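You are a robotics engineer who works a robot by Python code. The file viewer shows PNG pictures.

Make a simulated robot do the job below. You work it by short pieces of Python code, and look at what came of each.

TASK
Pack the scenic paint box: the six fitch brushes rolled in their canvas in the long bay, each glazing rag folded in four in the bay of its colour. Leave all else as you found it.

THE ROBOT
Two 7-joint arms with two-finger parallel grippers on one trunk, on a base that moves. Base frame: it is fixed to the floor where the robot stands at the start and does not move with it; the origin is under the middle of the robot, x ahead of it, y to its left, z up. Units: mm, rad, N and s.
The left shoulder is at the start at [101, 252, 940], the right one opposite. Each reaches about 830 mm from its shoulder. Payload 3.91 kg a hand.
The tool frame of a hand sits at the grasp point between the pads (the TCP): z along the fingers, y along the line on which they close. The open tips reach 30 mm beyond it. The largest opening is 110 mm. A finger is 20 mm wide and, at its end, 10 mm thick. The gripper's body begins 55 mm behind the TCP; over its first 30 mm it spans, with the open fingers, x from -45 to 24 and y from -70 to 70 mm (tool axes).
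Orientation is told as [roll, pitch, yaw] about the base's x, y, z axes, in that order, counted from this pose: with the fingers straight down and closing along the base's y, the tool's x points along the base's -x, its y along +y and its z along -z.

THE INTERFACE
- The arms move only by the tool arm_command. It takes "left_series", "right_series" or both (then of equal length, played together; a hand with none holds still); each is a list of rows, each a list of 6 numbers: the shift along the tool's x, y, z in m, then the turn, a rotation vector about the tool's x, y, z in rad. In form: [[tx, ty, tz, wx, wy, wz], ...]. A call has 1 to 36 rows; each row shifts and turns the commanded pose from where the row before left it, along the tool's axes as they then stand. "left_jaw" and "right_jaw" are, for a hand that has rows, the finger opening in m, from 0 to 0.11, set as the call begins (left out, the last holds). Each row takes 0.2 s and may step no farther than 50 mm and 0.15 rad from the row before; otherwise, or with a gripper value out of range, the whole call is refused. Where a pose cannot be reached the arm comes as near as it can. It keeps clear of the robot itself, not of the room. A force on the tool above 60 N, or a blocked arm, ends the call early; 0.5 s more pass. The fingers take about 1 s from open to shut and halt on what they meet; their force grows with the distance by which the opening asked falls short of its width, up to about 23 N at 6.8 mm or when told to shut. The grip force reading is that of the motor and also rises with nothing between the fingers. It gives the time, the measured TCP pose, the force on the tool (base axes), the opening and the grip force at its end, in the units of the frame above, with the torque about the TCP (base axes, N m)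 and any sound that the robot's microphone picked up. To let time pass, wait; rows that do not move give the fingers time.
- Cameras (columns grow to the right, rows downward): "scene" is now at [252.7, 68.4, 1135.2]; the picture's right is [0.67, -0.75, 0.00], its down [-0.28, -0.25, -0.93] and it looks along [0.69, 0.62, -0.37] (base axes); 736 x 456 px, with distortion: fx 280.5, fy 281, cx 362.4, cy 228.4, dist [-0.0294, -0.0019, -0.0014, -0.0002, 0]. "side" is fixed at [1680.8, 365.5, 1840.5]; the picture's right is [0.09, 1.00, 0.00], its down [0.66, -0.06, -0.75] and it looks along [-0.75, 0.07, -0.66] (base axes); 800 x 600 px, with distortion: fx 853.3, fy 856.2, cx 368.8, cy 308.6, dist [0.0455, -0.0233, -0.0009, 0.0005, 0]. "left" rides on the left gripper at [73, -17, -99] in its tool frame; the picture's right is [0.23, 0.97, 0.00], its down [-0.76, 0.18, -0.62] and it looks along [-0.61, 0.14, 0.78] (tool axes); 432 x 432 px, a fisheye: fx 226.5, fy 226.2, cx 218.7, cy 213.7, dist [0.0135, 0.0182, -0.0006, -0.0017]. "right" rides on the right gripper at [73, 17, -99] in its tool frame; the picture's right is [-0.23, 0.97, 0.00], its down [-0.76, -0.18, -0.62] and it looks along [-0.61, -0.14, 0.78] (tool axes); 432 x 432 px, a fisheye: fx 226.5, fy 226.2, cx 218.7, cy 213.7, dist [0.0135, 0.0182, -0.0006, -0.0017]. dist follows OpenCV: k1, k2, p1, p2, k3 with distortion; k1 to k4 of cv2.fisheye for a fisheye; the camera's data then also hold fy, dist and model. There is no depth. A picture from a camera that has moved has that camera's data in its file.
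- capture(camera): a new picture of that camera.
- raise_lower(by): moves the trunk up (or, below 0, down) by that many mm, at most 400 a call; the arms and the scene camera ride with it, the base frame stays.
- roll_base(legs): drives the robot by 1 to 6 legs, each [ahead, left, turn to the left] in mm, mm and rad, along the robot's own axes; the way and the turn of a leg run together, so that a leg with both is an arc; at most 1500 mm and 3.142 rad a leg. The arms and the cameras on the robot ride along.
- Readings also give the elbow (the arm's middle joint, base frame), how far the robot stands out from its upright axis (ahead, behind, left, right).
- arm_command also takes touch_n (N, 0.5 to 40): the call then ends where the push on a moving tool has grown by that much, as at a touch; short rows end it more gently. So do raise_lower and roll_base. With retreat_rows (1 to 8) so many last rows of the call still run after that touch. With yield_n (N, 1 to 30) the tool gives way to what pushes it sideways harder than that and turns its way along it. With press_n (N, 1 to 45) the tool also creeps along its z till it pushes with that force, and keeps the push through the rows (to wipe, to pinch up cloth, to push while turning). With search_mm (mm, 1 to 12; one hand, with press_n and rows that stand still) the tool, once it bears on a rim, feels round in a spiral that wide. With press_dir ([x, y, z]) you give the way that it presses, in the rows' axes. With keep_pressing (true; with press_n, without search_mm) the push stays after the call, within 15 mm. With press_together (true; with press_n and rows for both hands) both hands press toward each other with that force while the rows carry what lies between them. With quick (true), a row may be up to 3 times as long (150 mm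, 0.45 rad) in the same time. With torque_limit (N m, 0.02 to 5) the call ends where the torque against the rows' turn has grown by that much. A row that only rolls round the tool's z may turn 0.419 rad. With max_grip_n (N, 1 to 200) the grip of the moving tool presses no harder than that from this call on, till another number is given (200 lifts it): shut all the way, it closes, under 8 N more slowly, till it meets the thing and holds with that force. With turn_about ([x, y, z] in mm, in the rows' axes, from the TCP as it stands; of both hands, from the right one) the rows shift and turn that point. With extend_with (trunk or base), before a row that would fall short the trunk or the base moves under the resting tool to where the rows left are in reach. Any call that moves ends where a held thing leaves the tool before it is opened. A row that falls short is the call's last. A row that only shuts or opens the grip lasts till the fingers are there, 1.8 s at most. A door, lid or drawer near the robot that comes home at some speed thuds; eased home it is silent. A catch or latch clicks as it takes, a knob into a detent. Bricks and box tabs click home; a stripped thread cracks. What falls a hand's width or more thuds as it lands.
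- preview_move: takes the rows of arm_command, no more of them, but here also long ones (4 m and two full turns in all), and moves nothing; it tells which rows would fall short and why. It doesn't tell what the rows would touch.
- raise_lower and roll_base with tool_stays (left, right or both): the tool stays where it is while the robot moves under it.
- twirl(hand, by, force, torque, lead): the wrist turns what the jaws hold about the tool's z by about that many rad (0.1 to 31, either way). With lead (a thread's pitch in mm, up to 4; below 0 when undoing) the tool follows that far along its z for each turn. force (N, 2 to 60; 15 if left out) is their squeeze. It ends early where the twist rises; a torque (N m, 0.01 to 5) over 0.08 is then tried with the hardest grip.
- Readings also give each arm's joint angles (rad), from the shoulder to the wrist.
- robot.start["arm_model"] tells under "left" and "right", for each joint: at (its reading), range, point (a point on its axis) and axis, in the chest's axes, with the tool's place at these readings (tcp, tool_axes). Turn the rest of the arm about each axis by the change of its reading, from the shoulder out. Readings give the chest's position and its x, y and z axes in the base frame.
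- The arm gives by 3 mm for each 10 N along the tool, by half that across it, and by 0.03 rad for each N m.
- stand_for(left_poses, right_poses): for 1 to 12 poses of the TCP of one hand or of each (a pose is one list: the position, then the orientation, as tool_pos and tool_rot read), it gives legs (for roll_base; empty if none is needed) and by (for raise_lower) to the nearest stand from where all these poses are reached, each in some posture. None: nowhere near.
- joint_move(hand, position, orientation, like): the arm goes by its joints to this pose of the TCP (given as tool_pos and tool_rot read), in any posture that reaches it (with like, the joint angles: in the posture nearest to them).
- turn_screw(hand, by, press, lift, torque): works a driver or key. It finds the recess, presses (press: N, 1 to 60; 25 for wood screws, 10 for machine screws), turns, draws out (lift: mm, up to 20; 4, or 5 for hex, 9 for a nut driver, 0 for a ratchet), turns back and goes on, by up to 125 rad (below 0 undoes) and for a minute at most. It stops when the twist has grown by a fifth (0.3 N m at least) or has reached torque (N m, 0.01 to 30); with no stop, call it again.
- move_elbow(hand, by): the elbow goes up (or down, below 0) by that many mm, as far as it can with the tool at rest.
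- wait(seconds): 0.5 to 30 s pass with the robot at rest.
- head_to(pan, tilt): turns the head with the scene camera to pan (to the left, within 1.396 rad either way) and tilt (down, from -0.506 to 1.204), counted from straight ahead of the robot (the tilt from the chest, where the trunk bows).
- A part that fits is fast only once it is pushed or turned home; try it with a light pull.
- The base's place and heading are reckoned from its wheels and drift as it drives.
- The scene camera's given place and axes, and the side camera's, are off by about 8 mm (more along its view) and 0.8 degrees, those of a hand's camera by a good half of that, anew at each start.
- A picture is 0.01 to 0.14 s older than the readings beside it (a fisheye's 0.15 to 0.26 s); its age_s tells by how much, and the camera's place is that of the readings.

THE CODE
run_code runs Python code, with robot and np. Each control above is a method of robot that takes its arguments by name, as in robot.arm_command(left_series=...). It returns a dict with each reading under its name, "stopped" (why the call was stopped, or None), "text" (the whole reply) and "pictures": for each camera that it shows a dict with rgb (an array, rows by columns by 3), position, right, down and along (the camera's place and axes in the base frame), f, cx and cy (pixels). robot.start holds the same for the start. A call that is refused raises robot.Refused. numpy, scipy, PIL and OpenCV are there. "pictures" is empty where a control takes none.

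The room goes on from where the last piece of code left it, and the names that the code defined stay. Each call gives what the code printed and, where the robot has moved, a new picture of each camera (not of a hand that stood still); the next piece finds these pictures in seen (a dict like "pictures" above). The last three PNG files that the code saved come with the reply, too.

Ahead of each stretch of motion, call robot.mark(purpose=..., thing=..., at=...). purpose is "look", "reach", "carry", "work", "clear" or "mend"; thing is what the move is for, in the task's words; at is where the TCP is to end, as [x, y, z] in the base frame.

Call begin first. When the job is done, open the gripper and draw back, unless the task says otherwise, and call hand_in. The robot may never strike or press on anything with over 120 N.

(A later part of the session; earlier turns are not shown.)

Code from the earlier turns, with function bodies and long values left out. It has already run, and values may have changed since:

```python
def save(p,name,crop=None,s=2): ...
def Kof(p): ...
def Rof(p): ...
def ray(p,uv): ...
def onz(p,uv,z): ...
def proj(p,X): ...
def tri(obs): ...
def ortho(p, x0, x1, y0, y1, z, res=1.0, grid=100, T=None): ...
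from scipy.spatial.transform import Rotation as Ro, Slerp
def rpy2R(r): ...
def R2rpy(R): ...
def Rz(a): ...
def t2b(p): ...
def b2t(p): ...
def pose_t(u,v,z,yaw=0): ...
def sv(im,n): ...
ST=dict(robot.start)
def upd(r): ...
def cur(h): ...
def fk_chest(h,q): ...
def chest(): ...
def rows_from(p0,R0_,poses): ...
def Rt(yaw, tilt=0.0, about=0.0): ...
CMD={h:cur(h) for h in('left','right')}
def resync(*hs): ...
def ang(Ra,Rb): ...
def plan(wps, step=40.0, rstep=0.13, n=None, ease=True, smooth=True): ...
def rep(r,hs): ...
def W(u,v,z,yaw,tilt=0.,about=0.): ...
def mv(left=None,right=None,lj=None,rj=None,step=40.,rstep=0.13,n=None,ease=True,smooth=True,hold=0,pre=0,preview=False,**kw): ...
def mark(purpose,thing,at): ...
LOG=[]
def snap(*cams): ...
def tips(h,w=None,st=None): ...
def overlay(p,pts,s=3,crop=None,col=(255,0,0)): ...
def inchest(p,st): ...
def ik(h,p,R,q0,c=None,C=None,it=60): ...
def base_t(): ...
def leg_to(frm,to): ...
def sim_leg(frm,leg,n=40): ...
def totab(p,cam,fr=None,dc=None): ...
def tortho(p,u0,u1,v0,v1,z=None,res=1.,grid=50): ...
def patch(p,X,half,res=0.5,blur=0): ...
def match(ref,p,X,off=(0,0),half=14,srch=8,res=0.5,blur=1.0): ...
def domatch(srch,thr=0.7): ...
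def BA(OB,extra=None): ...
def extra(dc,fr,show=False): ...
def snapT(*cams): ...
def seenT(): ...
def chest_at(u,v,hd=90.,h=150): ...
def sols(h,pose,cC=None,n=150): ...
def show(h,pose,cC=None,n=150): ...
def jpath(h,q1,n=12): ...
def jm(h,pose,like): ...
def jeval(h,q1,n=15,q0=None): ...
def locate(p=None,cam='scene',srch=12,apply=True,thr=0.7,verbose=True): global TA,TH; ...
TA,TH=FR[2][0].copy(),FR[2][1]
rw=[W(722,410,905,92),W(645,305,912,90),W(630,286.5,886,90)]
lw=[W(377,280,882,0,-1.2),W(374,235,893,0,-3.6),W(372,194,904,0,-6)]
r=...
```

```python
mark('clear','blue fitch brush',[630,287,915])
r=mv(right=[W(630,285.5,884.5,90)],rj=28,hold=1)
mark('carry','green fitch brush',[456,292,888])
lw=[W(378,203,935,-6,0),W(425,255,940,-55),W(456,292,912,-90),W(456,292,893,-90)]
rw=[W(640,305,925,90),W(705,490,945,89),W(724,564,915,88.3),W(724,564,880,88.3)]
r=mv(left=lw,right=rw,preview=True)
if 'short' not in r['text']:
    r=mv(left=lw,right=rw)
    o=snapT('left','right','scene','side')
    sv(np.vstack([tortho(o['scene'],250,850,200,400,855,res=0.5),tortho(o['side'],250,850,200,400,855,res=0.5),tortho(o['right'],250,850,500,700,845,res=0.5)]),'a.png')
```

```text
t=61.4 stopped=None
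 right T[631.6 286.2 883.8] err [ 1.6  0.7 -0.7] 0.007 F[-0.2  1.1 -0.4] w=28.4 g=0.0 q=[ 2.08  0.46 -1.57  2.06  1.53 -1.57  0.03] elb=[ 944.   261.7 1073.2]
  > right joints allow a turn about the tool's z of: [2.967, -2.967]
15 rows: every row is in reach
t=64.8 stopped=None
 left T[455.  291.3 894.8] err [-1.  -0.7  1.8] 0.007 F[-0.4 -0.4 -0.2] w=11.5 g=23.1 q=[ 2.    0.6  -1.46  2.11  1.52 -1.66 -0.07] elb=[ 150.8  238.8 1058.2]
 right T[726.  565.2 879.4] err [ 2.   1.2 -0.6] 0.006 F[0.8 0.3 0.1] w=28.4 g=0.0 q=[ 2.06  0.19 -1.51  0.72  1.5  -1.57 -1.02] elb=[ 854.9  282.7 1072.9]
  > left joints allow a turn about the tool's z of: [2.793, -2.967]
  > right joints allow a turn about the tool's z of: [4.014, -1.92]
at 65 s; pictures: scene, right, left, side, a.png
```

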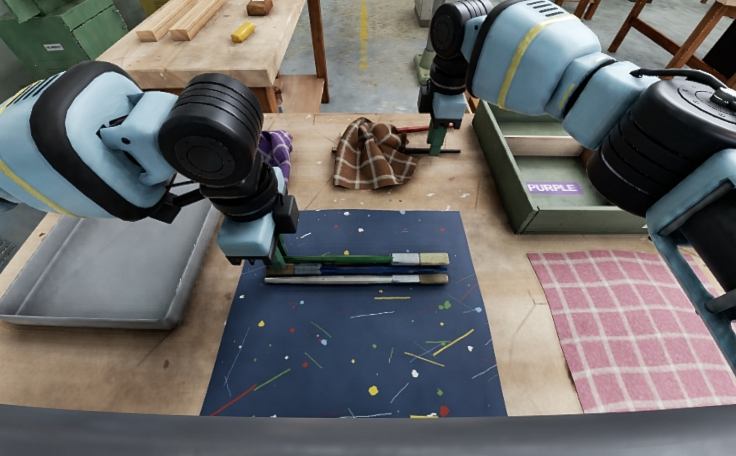

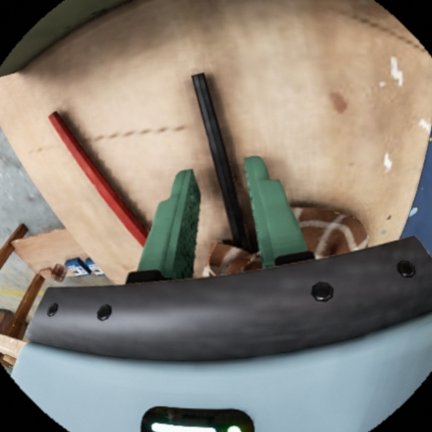

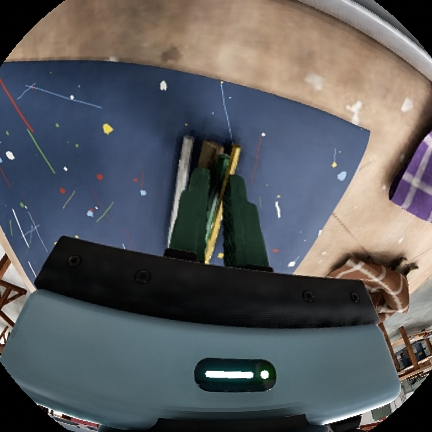

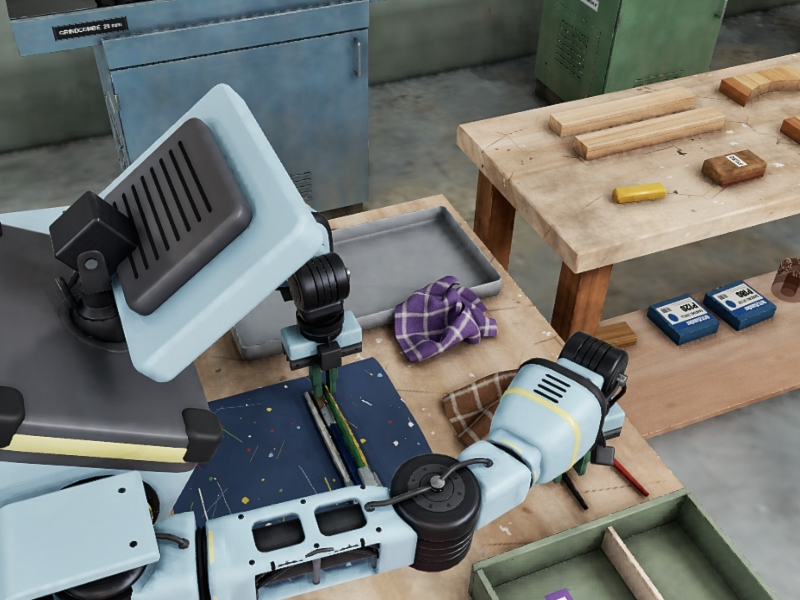

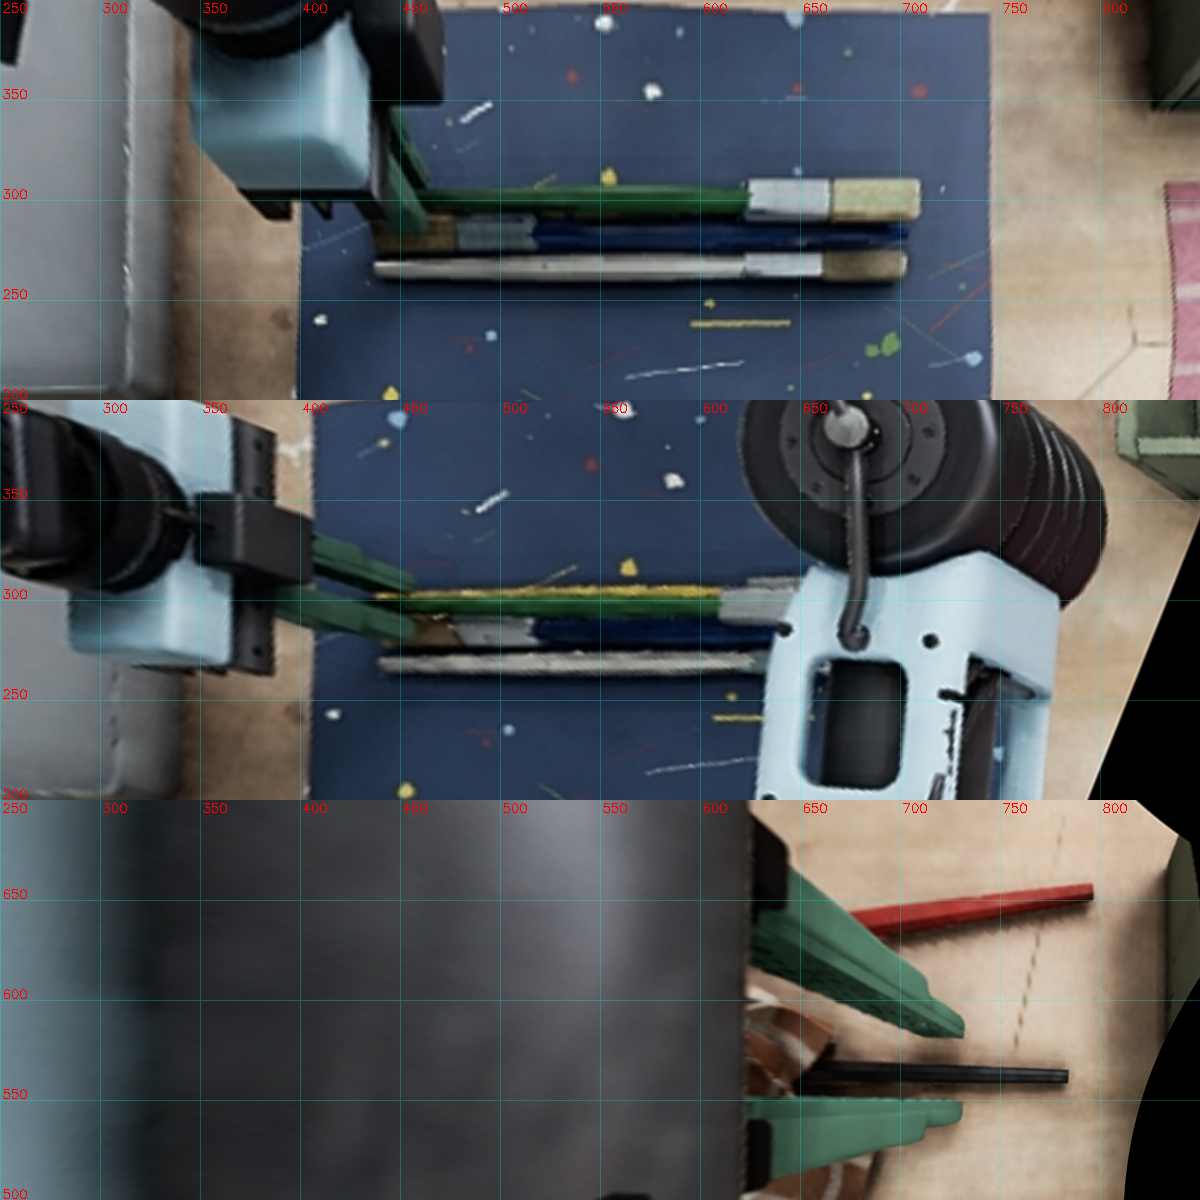

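```python
r=mv(left=[W(457,292,884,-90)],right=[W(712,562.5,872,88.3)],n=2)
r=mv(left=[],right=[],lj=24,rj=0,hold=4)
def pullpose(head,dirdeg,uh,th,Lg,yaw,tiltu=0.,zg=872.,extra=0.):
    # head: (u,v) bristle end at start; uh: distance drawn; th: slope
    d=np.array([np.cos(np.radians(dirdeg)),np.sin(np.radians(dirdeg)),0]);n_=np.array([-d[1],d[0],0])
    h0=np.array([head[0],head[1],841.]);g0=np.array([Lg[0],Lg[1],zg])
    Rr_=Ro.from_rotvec(-n_*np.radians(th)).as_matrix()
    p=h0+d*uh+Rr_@(g0-h0)+[0,0,extra]
    return (t2b(p),Rz(TH)@Rr_@Rz(-TH)@Rt(yaw,tiltu))
if ST['right_grip_width']>4:
    rw=[pullpose((515,568),-1.7,a,b,(712,562.5),88.3,extra=1.5) for a,b in[(25,9),(55,17),(105,22),(180,30)]]
    lw=[W(452,292,915,-90),W(440,300,945,-90),W(425,315,960,-90),W(415,330,965,-90)]
    r=mv(left=lw,right=rw,preview=True,step=22,rstep=0.08)
    if 'short' not in r['text']:
        mark('carry','black fitch brush',[631,279,886])
        r=mv(left=lw,right=rw,step=22,rstep=0.08)
```

```text
t=65.6 stopped=None
 left T[457.6 292.9 886.3] err [0.6 0.9 2.3] 0.004 F[-0.5  0.3  2.3] w=11.5 g=22.5 q=[ 1.99  0.59 -1.47  2.1   1.5  -1.65 -0.07] elb=[ 153.4  242.5 1056.6]
 right T[711.6 562.2 872.3] err [-0.4 -0.3  0.3] 0.006 F[-0.1  0.2 -1.2] w=28.4 g=0.0 q=[ 2.05  0.17 -1.51  0.72  1.49 -1.55 -1.  ] elb=[ 845.2  285.2 1067.9]
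  > left joints allow a turn about the tool's z of: [2.793, -3.142]
  > right joints allow a turn about the tool's z of: [4.014, -1.92]
t=66.7 stopped=None
 left T[458.3 293.3 884.6] err [1.3 1.3 0.6] 0.004 F[ 0.7  0.1 -0.4] w=24.3 g=0.1 q=[ 1.99  0.59 -1.47  2.1   1.5  -1.64 -0.07] elb=[ 154.4  244.7 1053.3]
 right T[711.7 562.2 872.2] err [-0.3 -0.3  0.2] 0.006 F[-0.9  0.5 -0.5] w=11.7 g=23.0 q=[ 2.05  0.17 -1.51  0.72  1.49 -1.55 -0.99] elb=[ 845.2  285.2 1067.9]
  > left joints allow a turn about the tool's z of: [2.793, -3.142]
  > right joints allow a turn about the tool's z of: [4.014, -1.92]
10 rows: every row is in reach
t=69.2 stopped=None
 left T[413.6 330.9 965.7] err [-1.4  0.9  0.7] 0.004 F[ 0.6 -0.3  0. ] w=24.3 g=0.0 q=[ 2.12  0.68 -1.37  1.99  1.67 -1.75 -0.25] elb=[ 132.8  227.7 1098.6]
 right T[852.7 558.8 967.1] err [ 2.7  0.4 -0.8] 0.006 F[-0.5  0.5 -0.5] w=11.7 g=22.8 q=[ 2.25  0.26 -1.78  0.77  1.33 -1.81 -1.11] elb=[ 877.1  275.6 1127.1]
  > left joints allow a turn about the tool's z of: [2.618, -3.316]
  > right joints allow a turn about the tool's z of: [4.189, -1.92]
at 69 s; pictures: scene, right, left, side
```

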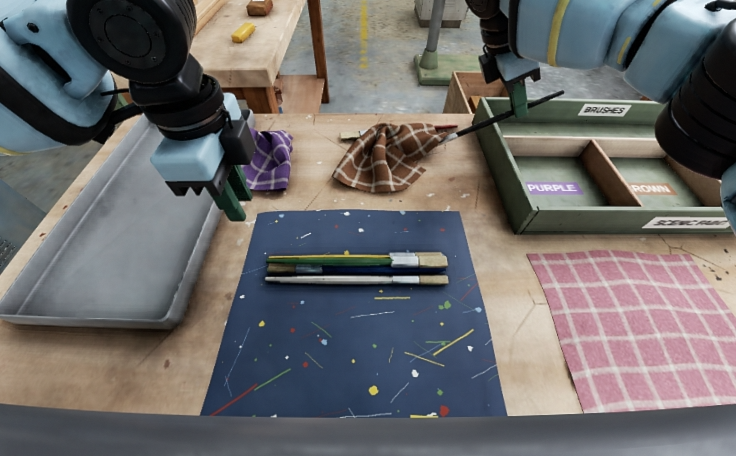

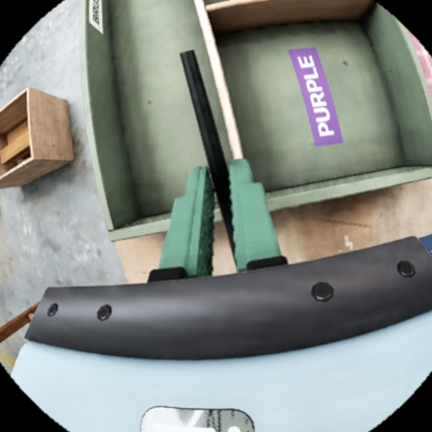

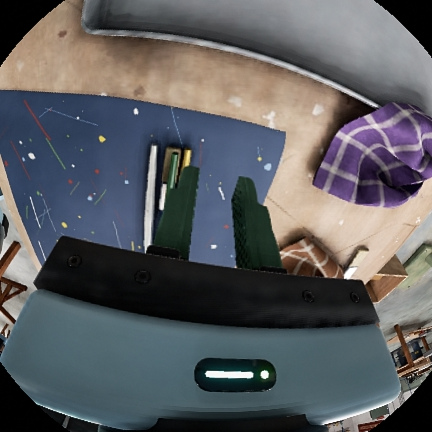

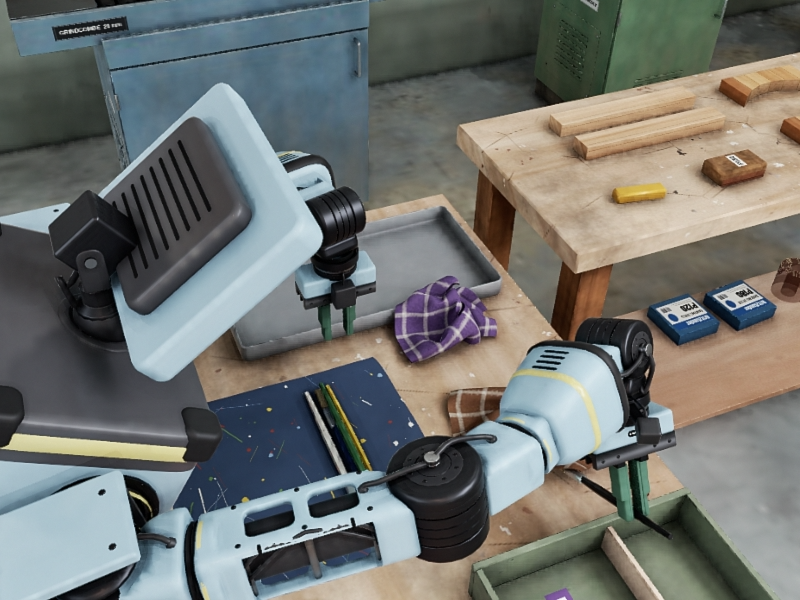

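```python
o=snapT('scene','side','left')
sv(np.vstack([overlay(o['scene'],None,6,(310,80,520,210)),overlay(o['side'],None,6,(430,370,640,520))]),'a.png')
```

```text
at 69 s; pictures: a.png
```

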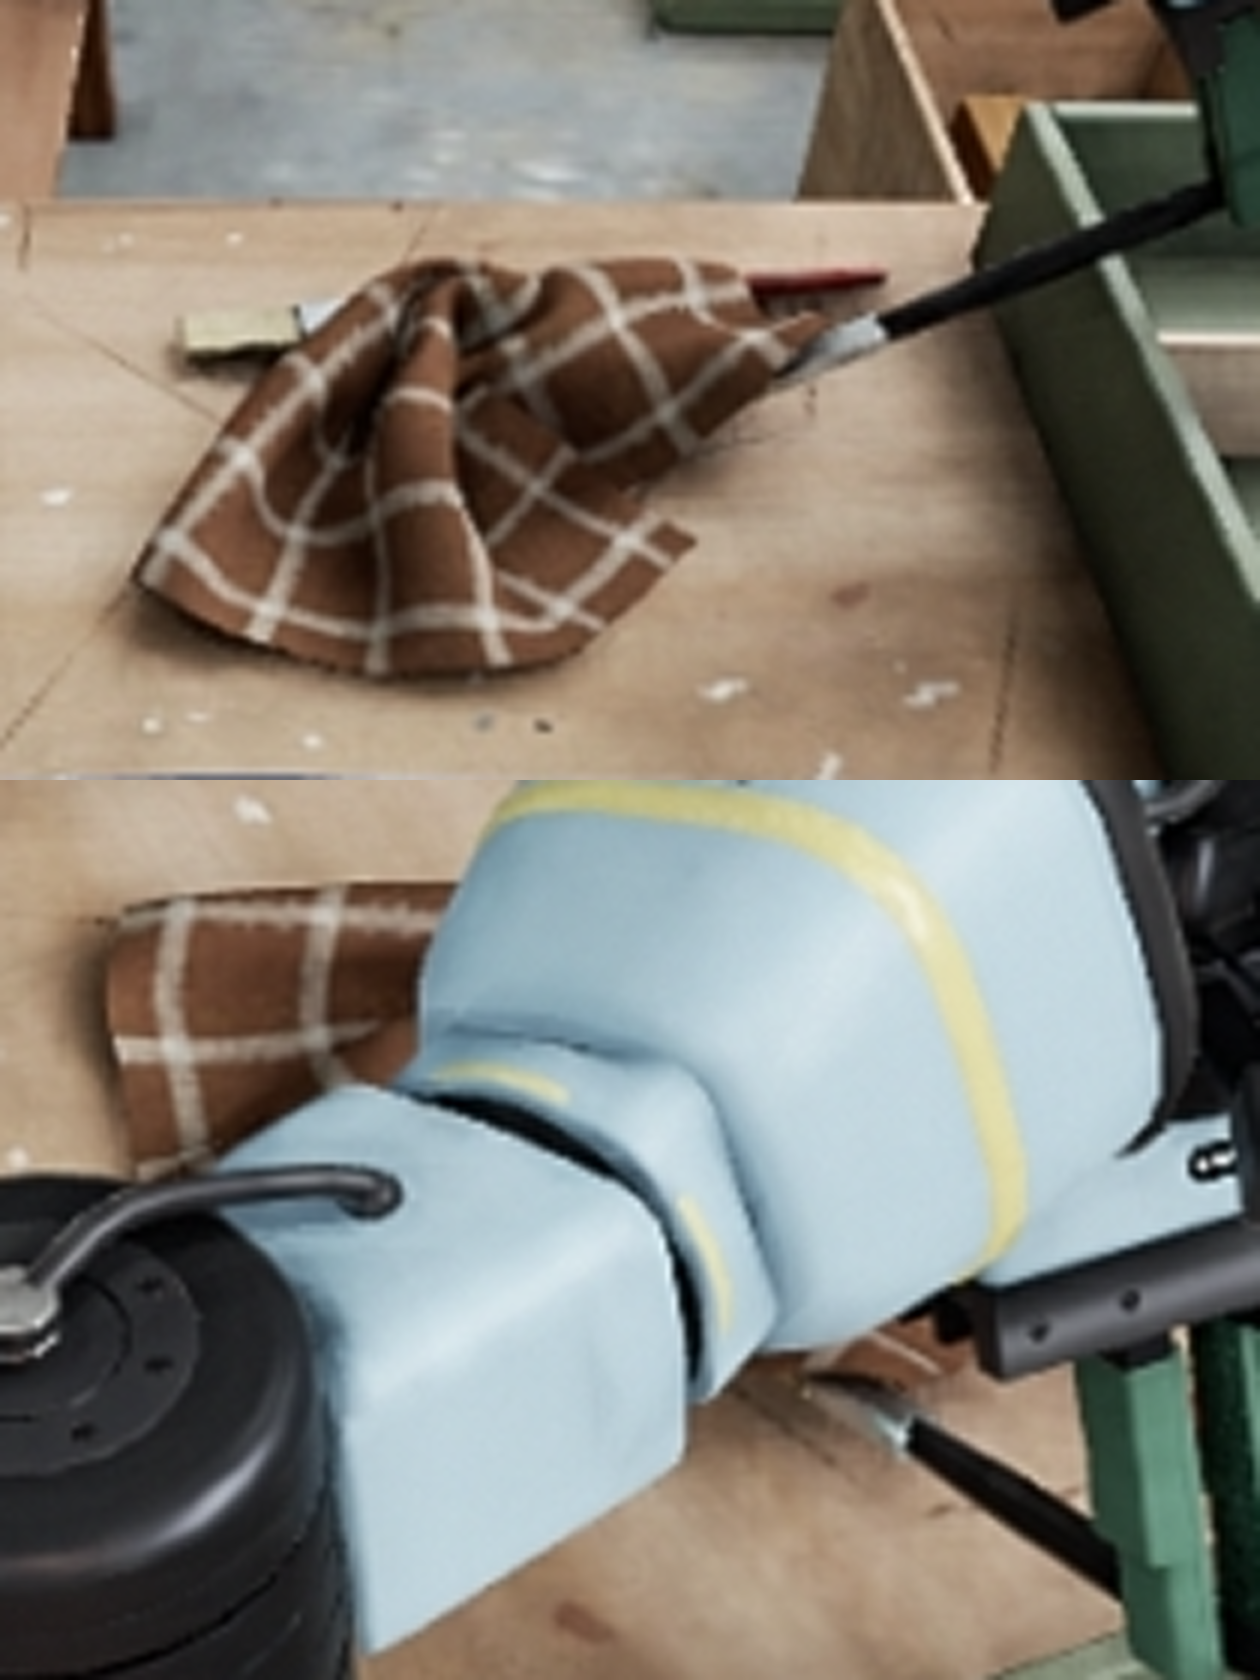

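```python
p,R=CMD['right'];pt=b2t(p)
rw=[(t2b(pt+[42,-12,26]),R),(t2b(pt+[65,-75,45]),R)]
r=mv(right=rw,step=25)
```

```text
t=70.9 stopped=None
 right T[ 915.4  485.1 1013.8] err [0.4 1.7 0.9] 0.004 F[-0.   0.3 -0.9] w=11.7 g=23.1 q=[ 2.48  0.6  -1.92  1.31  1.48 -1.85 -0.95] elb=[ 981.6  225.3 1179.3]
  > right joints allow a turn about the tool's z of: [3.84, -1.92]
at 71 s; pictures: scene, right, side
```

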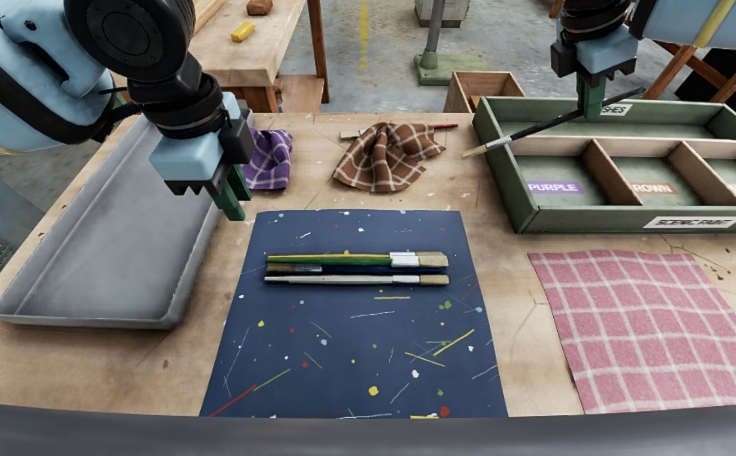

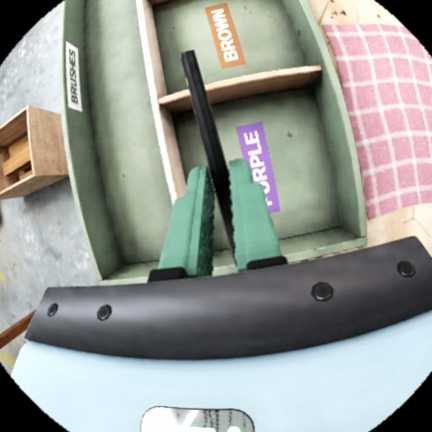

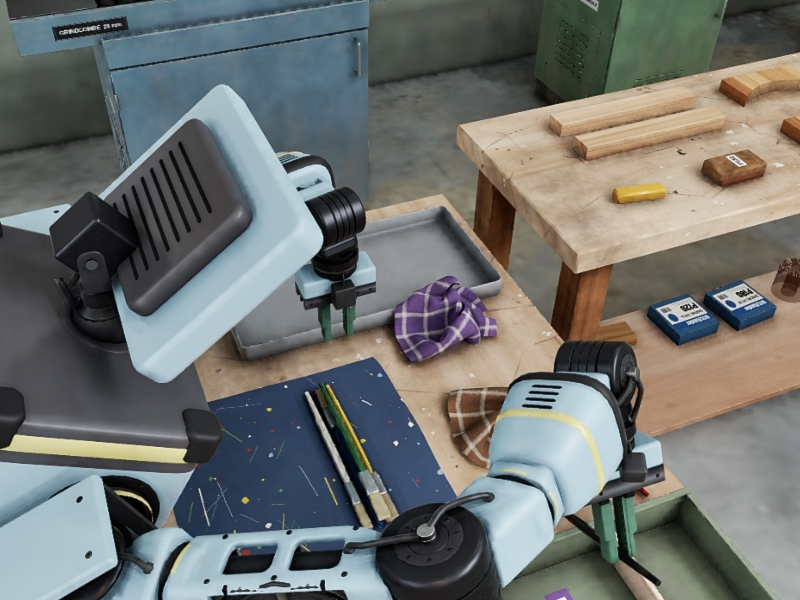

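```python
LOG.append((dict(ST),dict(seen),(TA.copy(),TH)));oBox=seenT()
sv(np.vstack([tortho(oBox['scene'],480,850,430,720,846,res=0.4)]),'b.png')
rw=[W(770,370,975,89,-12,90),W(640,282,925,90),W(632,277,897,90)]
r=mv(right=rw)
o=snapT('right','scene','side')
sv(np.vstack([tortho(o['scene'],380,780,220,360,860,res=0.4),tortho(o['right'],380,780,220,360,860,res=0.4),tortho(o['side'],380,780,220,360,860,res=0.4)]),'a.png')
```

```text
t=73.5 stopped=None
 right T[631.9 277.1 896.8] err [-0.1  0.1 -0.2] 0.006 F[0.2 0.4 0.6] w=11.7 g=22.9 q=[ 2.3   0.45 -1.76  2.08  1.67 -1.4   0.04] elb=[ 935.9  258.8 1136.9]
  > right joints allow a turn about the tool's z of: [2.967, -2.967]
at 73 s; pictures: scene, right, side, b.png, a.png
```

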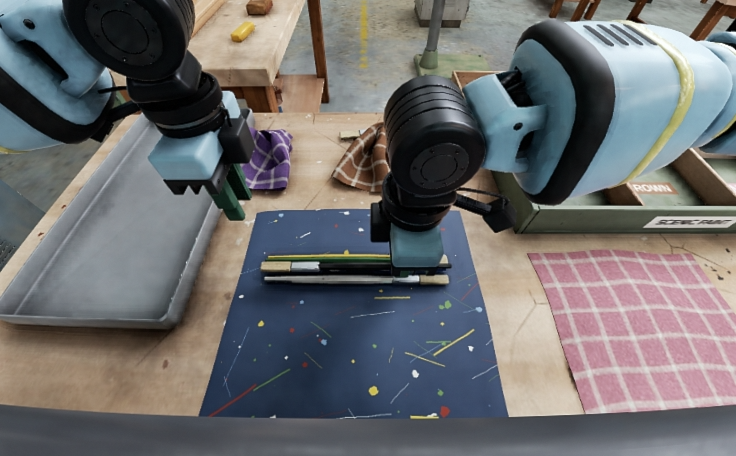

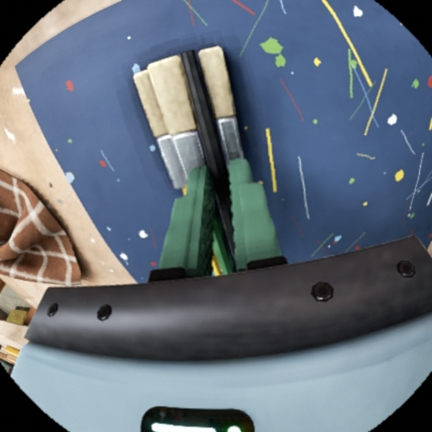

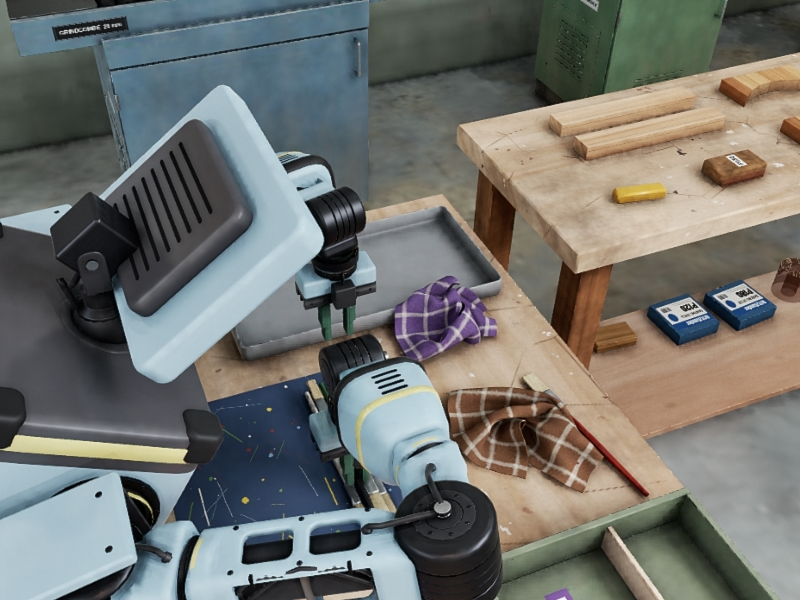

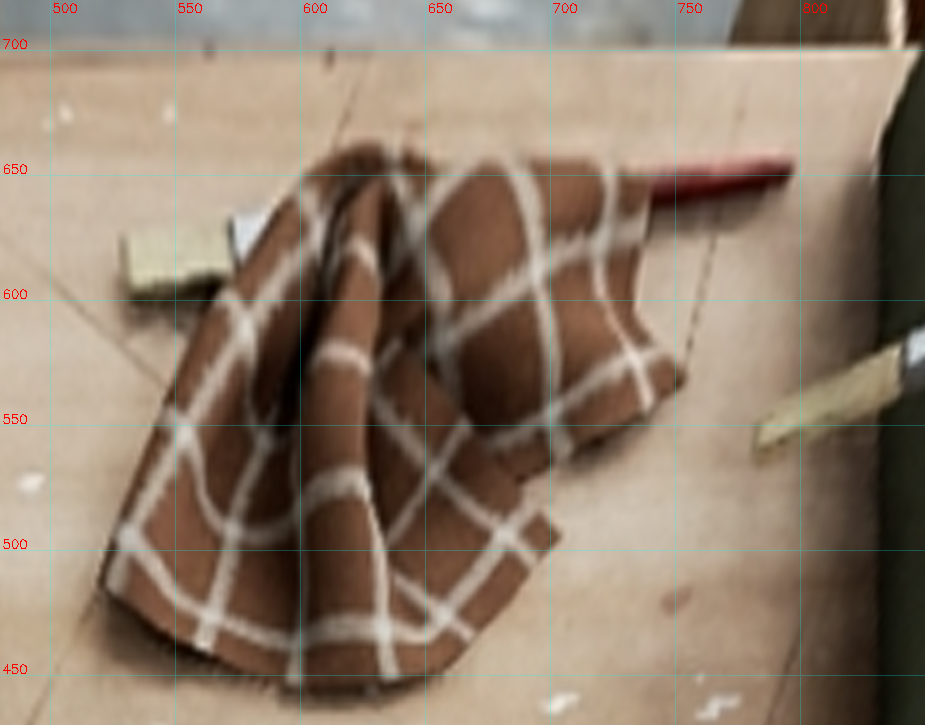

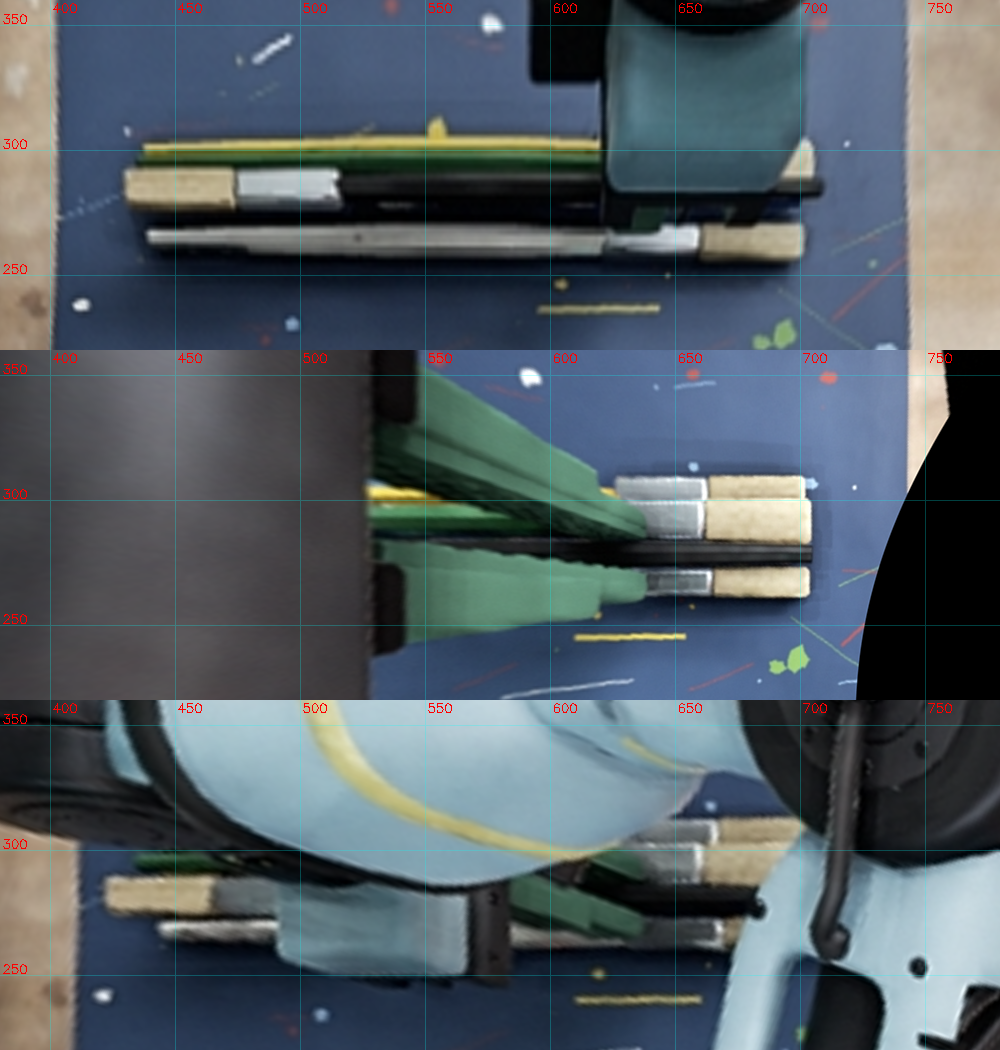

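```python
mark('clear','black fitch brush',[634,285,935])
r=mv(right=[W(632,277,895,90)],rj=26,hold=1)
mark('reach','red fitch brush',[762,648,872])
r=mv(right=[W(636,285,935,90),W(745,530,960,89,4)])
b=base_t();leg=leg_to(b,[560,-109,np.radians(97.5)]);print(b,leg)
r=upd(robot.roll_base(legs=[leg]));resync();rep(r,['left','right'])
locate(srch=12)
rw=[W(762,640,920,97.5,10),W(762,648,880,97.5,10)]
r=mv(right=rw,preview=True)
```

```text
t=74.0 stopped=None
 right T[632.9 276.5 895.2] err [ 0.9 -0.5  0.2] 0.003 F[0.8 1.1 0.4] w=26.0 g=0.1 q=[ 2.3   0.45 -1.76  2.08  1.67 -1.4   0.04] elb=[ 934.4  256.  1136. ]
  > right joints allow a turn about the tool's z of: [2.967, -2.967]
t=76.7 stopped=None
 right T[746.3 530.4 959.6] err [ 1.3  0.4 -0.4] 0.003 F[ 0.4  0.1 -0.4] w=26.0 g=0.0 q=[ 2.32  0.4  -1.74  1.12  1.73 -1.52 -0.85] elb=[ 923.6  261.4 1142.1]
  > right joints allow a turn about the tool's z of: [3.84, -2.094]
[ 566.2 -126.1    1.6] [17.441392551405066, 5.1763908909085075, 0.13734360658807954]
t=78.0 stopped=None
 left T[348.3 322.9 966. ] err [0. 0. 0.] 0.000 F[-0.2  0.2  0.1] w=24.3 g=0.1 q=[ 2.14  0.68 -1.36  1.99  1.68 -1.76 -0.24] elb=[  79.7  186.8 1093.3]
 right T[649.  565.2 959. ] err [0. 0. 0.] 0.000 F[-0.9 -0.1  0. ] w=26.0 g=0.1 q=[ 2.32  0.4  -1.74  1.12  1.73 -1.52 -0.85] elb=[ 857.1  323.  1138.1]
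locate scene n 31 of 31 shift [-0.7 -0.5] at [555.1 324. ] turn 0.11 rms 0.46
 base [ 558.9 -102.6   97.8]
6 rows: every row is in reach
at 78 s; pictures: scene, right, left, side
```

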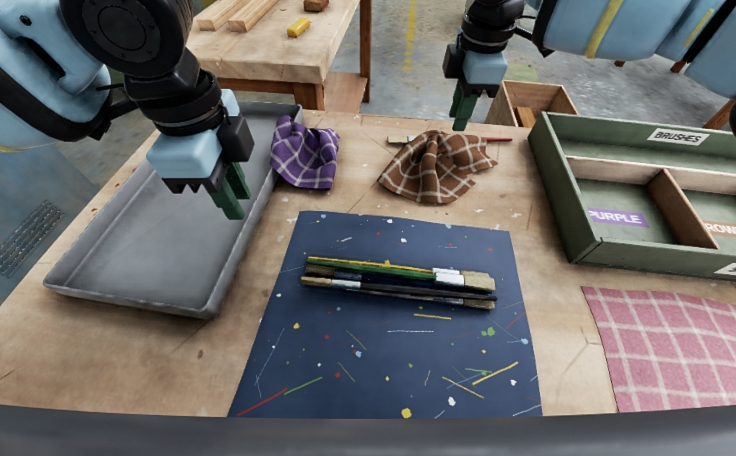

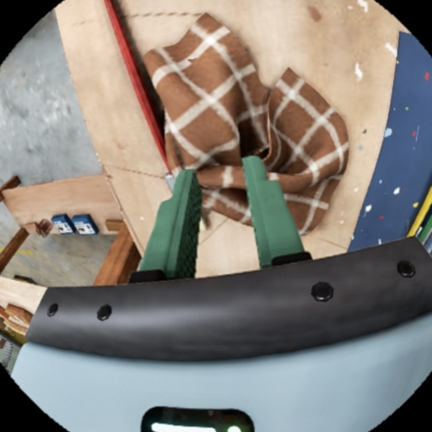

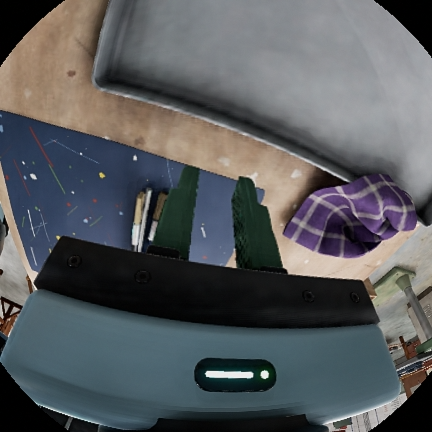

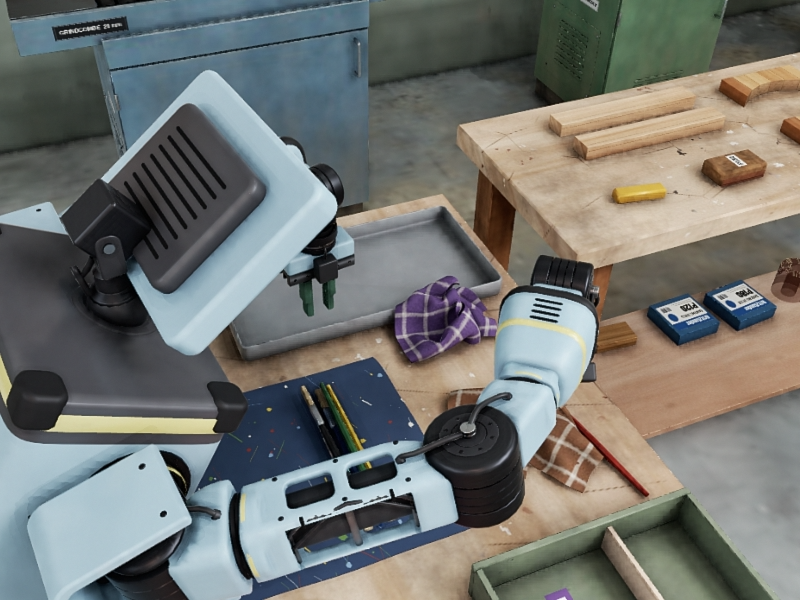

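```python
rw=[W(755,632,935,97.5,8),W(762,645,900,97.5,8),W(762,644.5,879,97.5,8)]
r=mv(right=rw,preview=True)
if 'short' not in r['text']:
    r=mv(right=rw)
    o=snapT('right')
    sv(tortho(o['right'],620,840,580,720,845,res=0.25,grid=20),'a.png')
```

```text
6 rows: every row is in reach
t=79.7 stopped=None
 right T[762.1 643.5 878. ] err [ 0.1 -1.  -1. ] 0.004 F[-0.6 -0.6  0.1] w=26.0 g=0.0 q=[ 2.15  0.43 -1.73  0.76  1.64 -1.36 -1.24] elb=[ 870.   326.5 1088.9]
  > right joints allow a turn about the tool's z of: [4.189, -1.745]
at 80 s; pictures: scene, right, side, a.png
```

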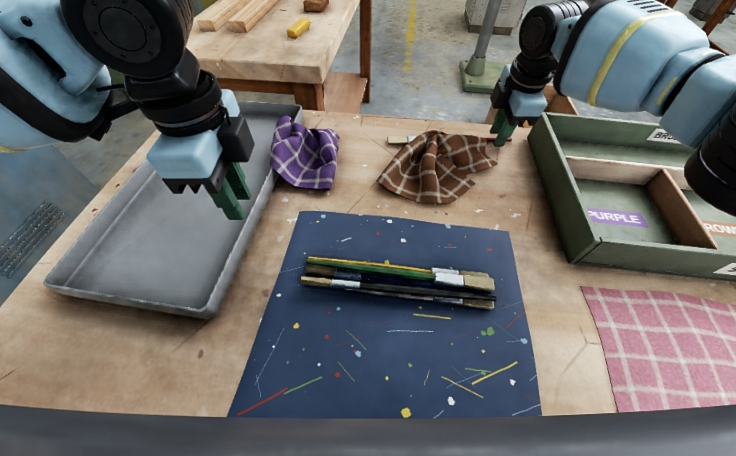

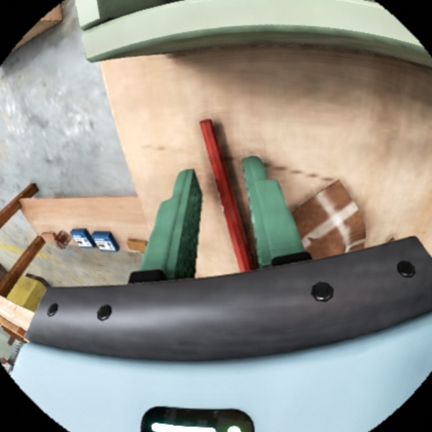

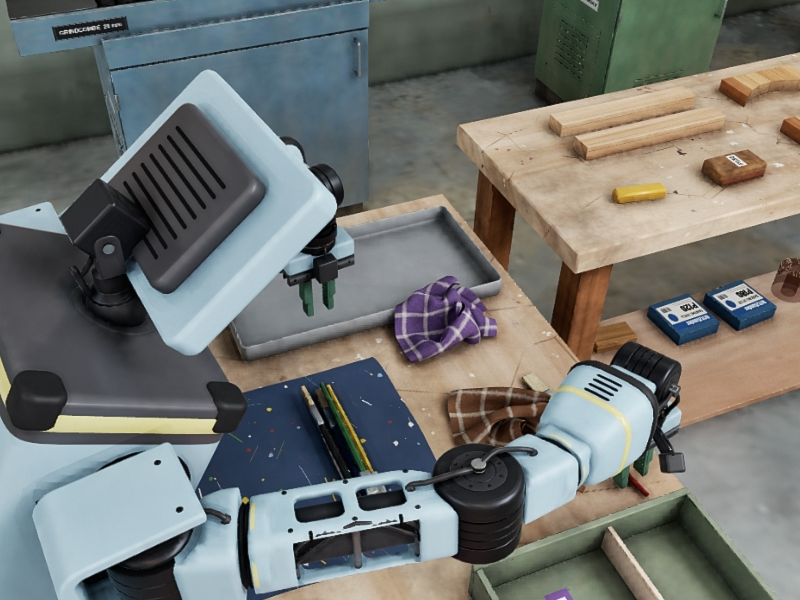

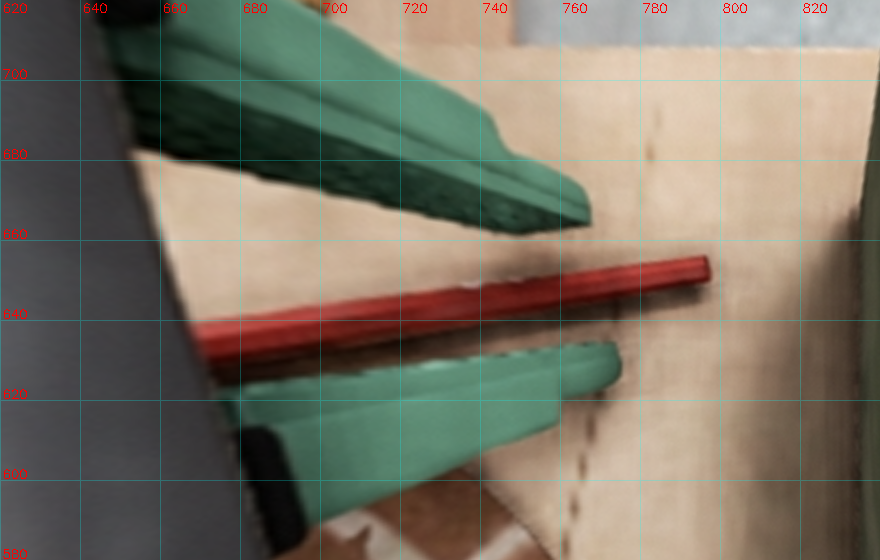

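```python
r=mv(right=[W(762,645,873.5,97.5,8)],n=1,hold=1)
r=mv(right=[W(762,645,873,97.5,8)],rj=0,hold=3)
if ST['right_grip_width']>4:
    mark('carry','red fitch brush',[670,283,900])
    rw=[W(768,646,875,90,8),W(774,644,880,84,8),W(774,636,950,84,8)]
    r=mv(right=rw,preview=True,step=25,rstep=0.06)
    if 'short' not in r['text']:
        r=mv(right=rw,step=25,rstep=0.06)
        o=snapT('scene','side','left')
        sv(np.vstack([tortho(o['scene'],380,780,220,360,855,res=0.4),tortho(o['side'],380,780,220,360,855,res=0.4),tortho(o['left'],380,780,220,360,855,res=0.4)]),'a.png')
```

```text
t=80.1 stopped=None
 right T[762.3 643.6 872.5] err [ 0.3 -1.4 -1. ] 0.005 F[-1.  -0.2  0.6] w=26.0 g=0.3 q=[ 2.14  0.43 -1.73  0.76  1.63 -1.35 -1.24] elb=[ 867.7  325.3 1084.8]
  > right joints allow a turn about the tool's z of: [4.189, -1.745]
t=81.3 stopped=None
 right T[762.1 643.7 872.9] err [ 0.1 -1.3 -0.1] 0.004 F[-0.2  0.4  2.6] w=11.4 g=22.9 q=[ 2.14  0.43 -1.73  0.76  1.63 -1.35 -1.24] elb=[ 867.7  325.3 1084.8]
  > right joints allow a turn about the tool's z of: [4.189, -1.745]
8 rows: every row is in reach
t=83.4 stopped=None
 right T[774.4 634.  950.1] err [ 0.4 -2.   0.1] 0.004 F[-0.  -0.4 -1.3] w=11.4 g=23.4 q=[ 2.28  0.48 -1.74  0.82  1.68 -1.48 -1.  ] elb=[ 883.   322.1 1124.7]
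  > right joints allow a turn about the tool's z of: [4.014, -1.92]
at 83 s; pictures: scene, right, side, a.png
```

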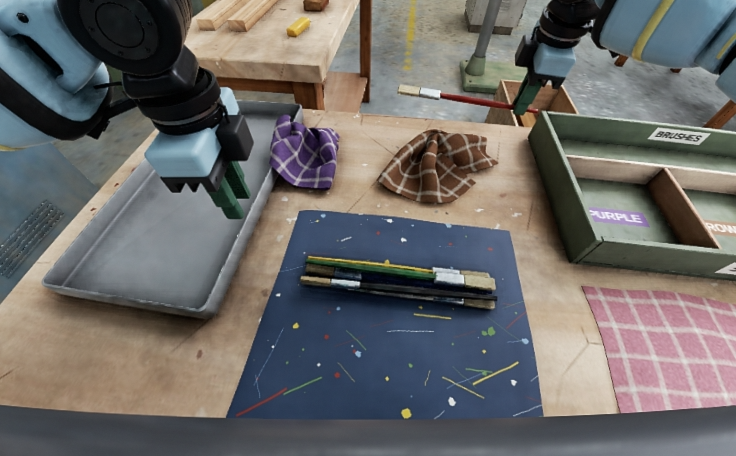

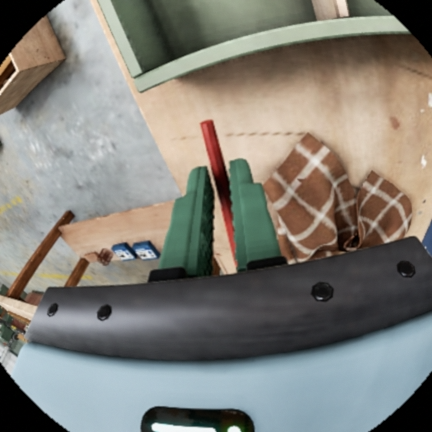

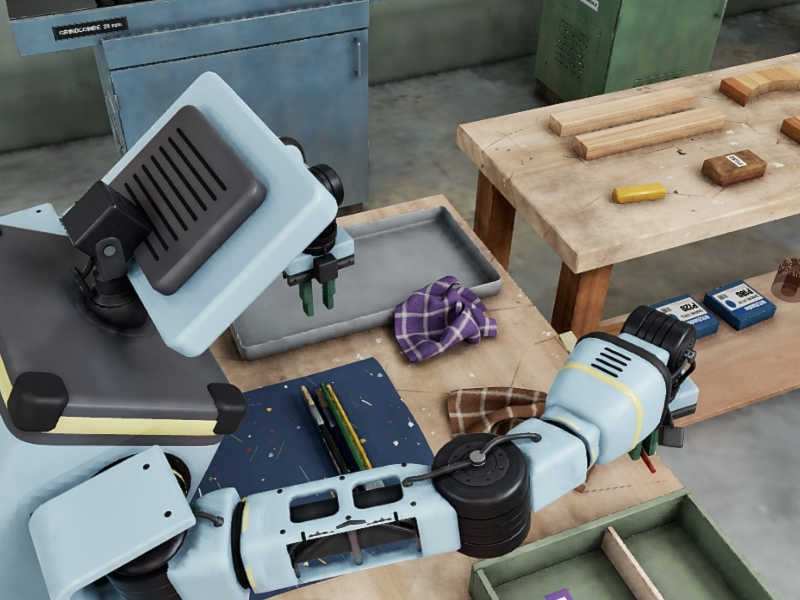

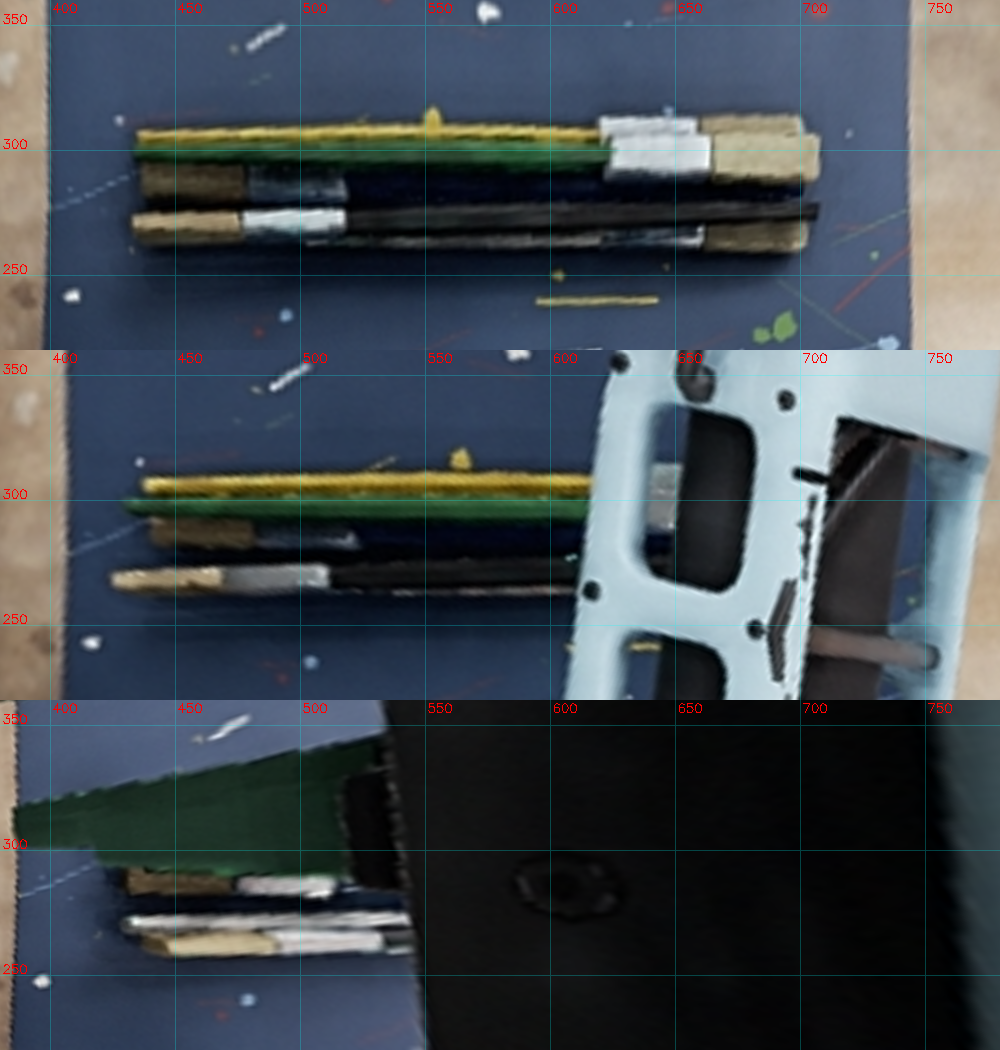

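```python
rw=[W(730,470,965,88,3),W(675,295,935,90),W(671,282,897,90)]
r=mv(right=rw,preview=True)
if 'short' not in r['text']:
    r=mv(right=rw)
    mark('clear','red fitch brush',[671,290,940])
    r=mv(right=[],rj=26,hold=2)
    mark('reach','canvas',[660,390,872])
    r=mv(right=[W(672,286,935,90),W(625,430,950,96)],left=[W(375,370,962,-85),W(430,450,955,-83)],lj=36)
    b=base_t();leg=leg_to(b,[572,-232,np.radians(90)]);print(b,leg)
    r=upd(robot.roll_base(legs=[leg]));resync();rep(r,['left','right'])
    locate(srch=15)
    o=snapT('scene','side','left','right')
    sv(np.vstack([tortho(o['scene'],350,800,220,440,842,res=0.4),tortho(o['side'],350,800,220,440,842,res=0.4)]),'a.png')
```

```text
11 rows: every row is in reach
t=85.9 stopped=None
 right T[669.8 282.6 897.1] err [-1.2  0.6  0.1] 0.006 F[0.5 0.8 0.5] w=11.4 g=23.1 q=[ 2.31  0.77 -1.78  2.33  1.62 -1.42  0.1 ] elb=[ 974.9  281.2 1134.1]
  > right joints allow a turn about the tool's z of: [2.793, -2.967]
t=86.7 stopped=None
 right T[669.9 283.1 897. ] err [-1.1  1.1  0. ] 0.006 F[ 0.3  0.3 -0.2] w=26.2 g=0.2 q=[ 2.31  0.77 -1.78  2.33  1.62 -1.42  0.09] elb=[ 976.9  282.8 1131.1]
  > right joints allow a turn about the tool's z of: [2.793, -2.967]
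t=88.6 stopped=None
 left T[427.7 450.4 955.3] err [-2.3  0.4  0.3] 0.003 F[-0.2  0.1  0.7] w=36.4 g=0.0 q=[ 2.14  0.27 -1.44  1.36  1.57 -1.72 -0.49] elb=[ 197.9  251.2 1101.2]
 right T[627.8 430.  949.9] err [ 2.8 -0.  -0.1] 0.004 F[-0.3 -0.6  0.2] w=26.2 g=0.0 q=[ 2.34  0.56 -1.72  1.71  1.76 -1.52 -0.41] elb=[ 911.3  308.4 1148.8]
  > left joints allow a turn about the tool's z of: [2.443, -3.491]
  > right joints allow a turn about the tool's z of: [3.491, -2.618]
[ 558.9 -102.6    1.7] [-130.06115164905475, -4.1975538166056685, -0.13758409209572964]
t=89.7 stopped=None
 left T[521.4 327.9 956.7] err [0. 0. 0.] 0.000 F[-0.3 -0.1 -0.1] w=36.4 g=0.0 q=[ 2.14  0.27 -1.43  1.36  1.57 -1.72 -0.49] elb=[ 262.3  166.9 1099. ]
 right T[715.4 280.7 950.5] err [0. 0. 0.] 0.000 F[ 0.6 -0.7  0.8] w=26.2 g=0.1 q=[ 2.34  0.56 -1.72  1.72  1.76 -1.51 -0.41] elb=[ 978.8  124.4 1152.8]
locate scene n 41 of 41 shift [0.7 0.4] at [641.1 233.8] turn -0.07 rms 0.46
 base [ 572.5 -234.3   89.8]
at 90 s; pictures: scene, right, left, side, a.png
```

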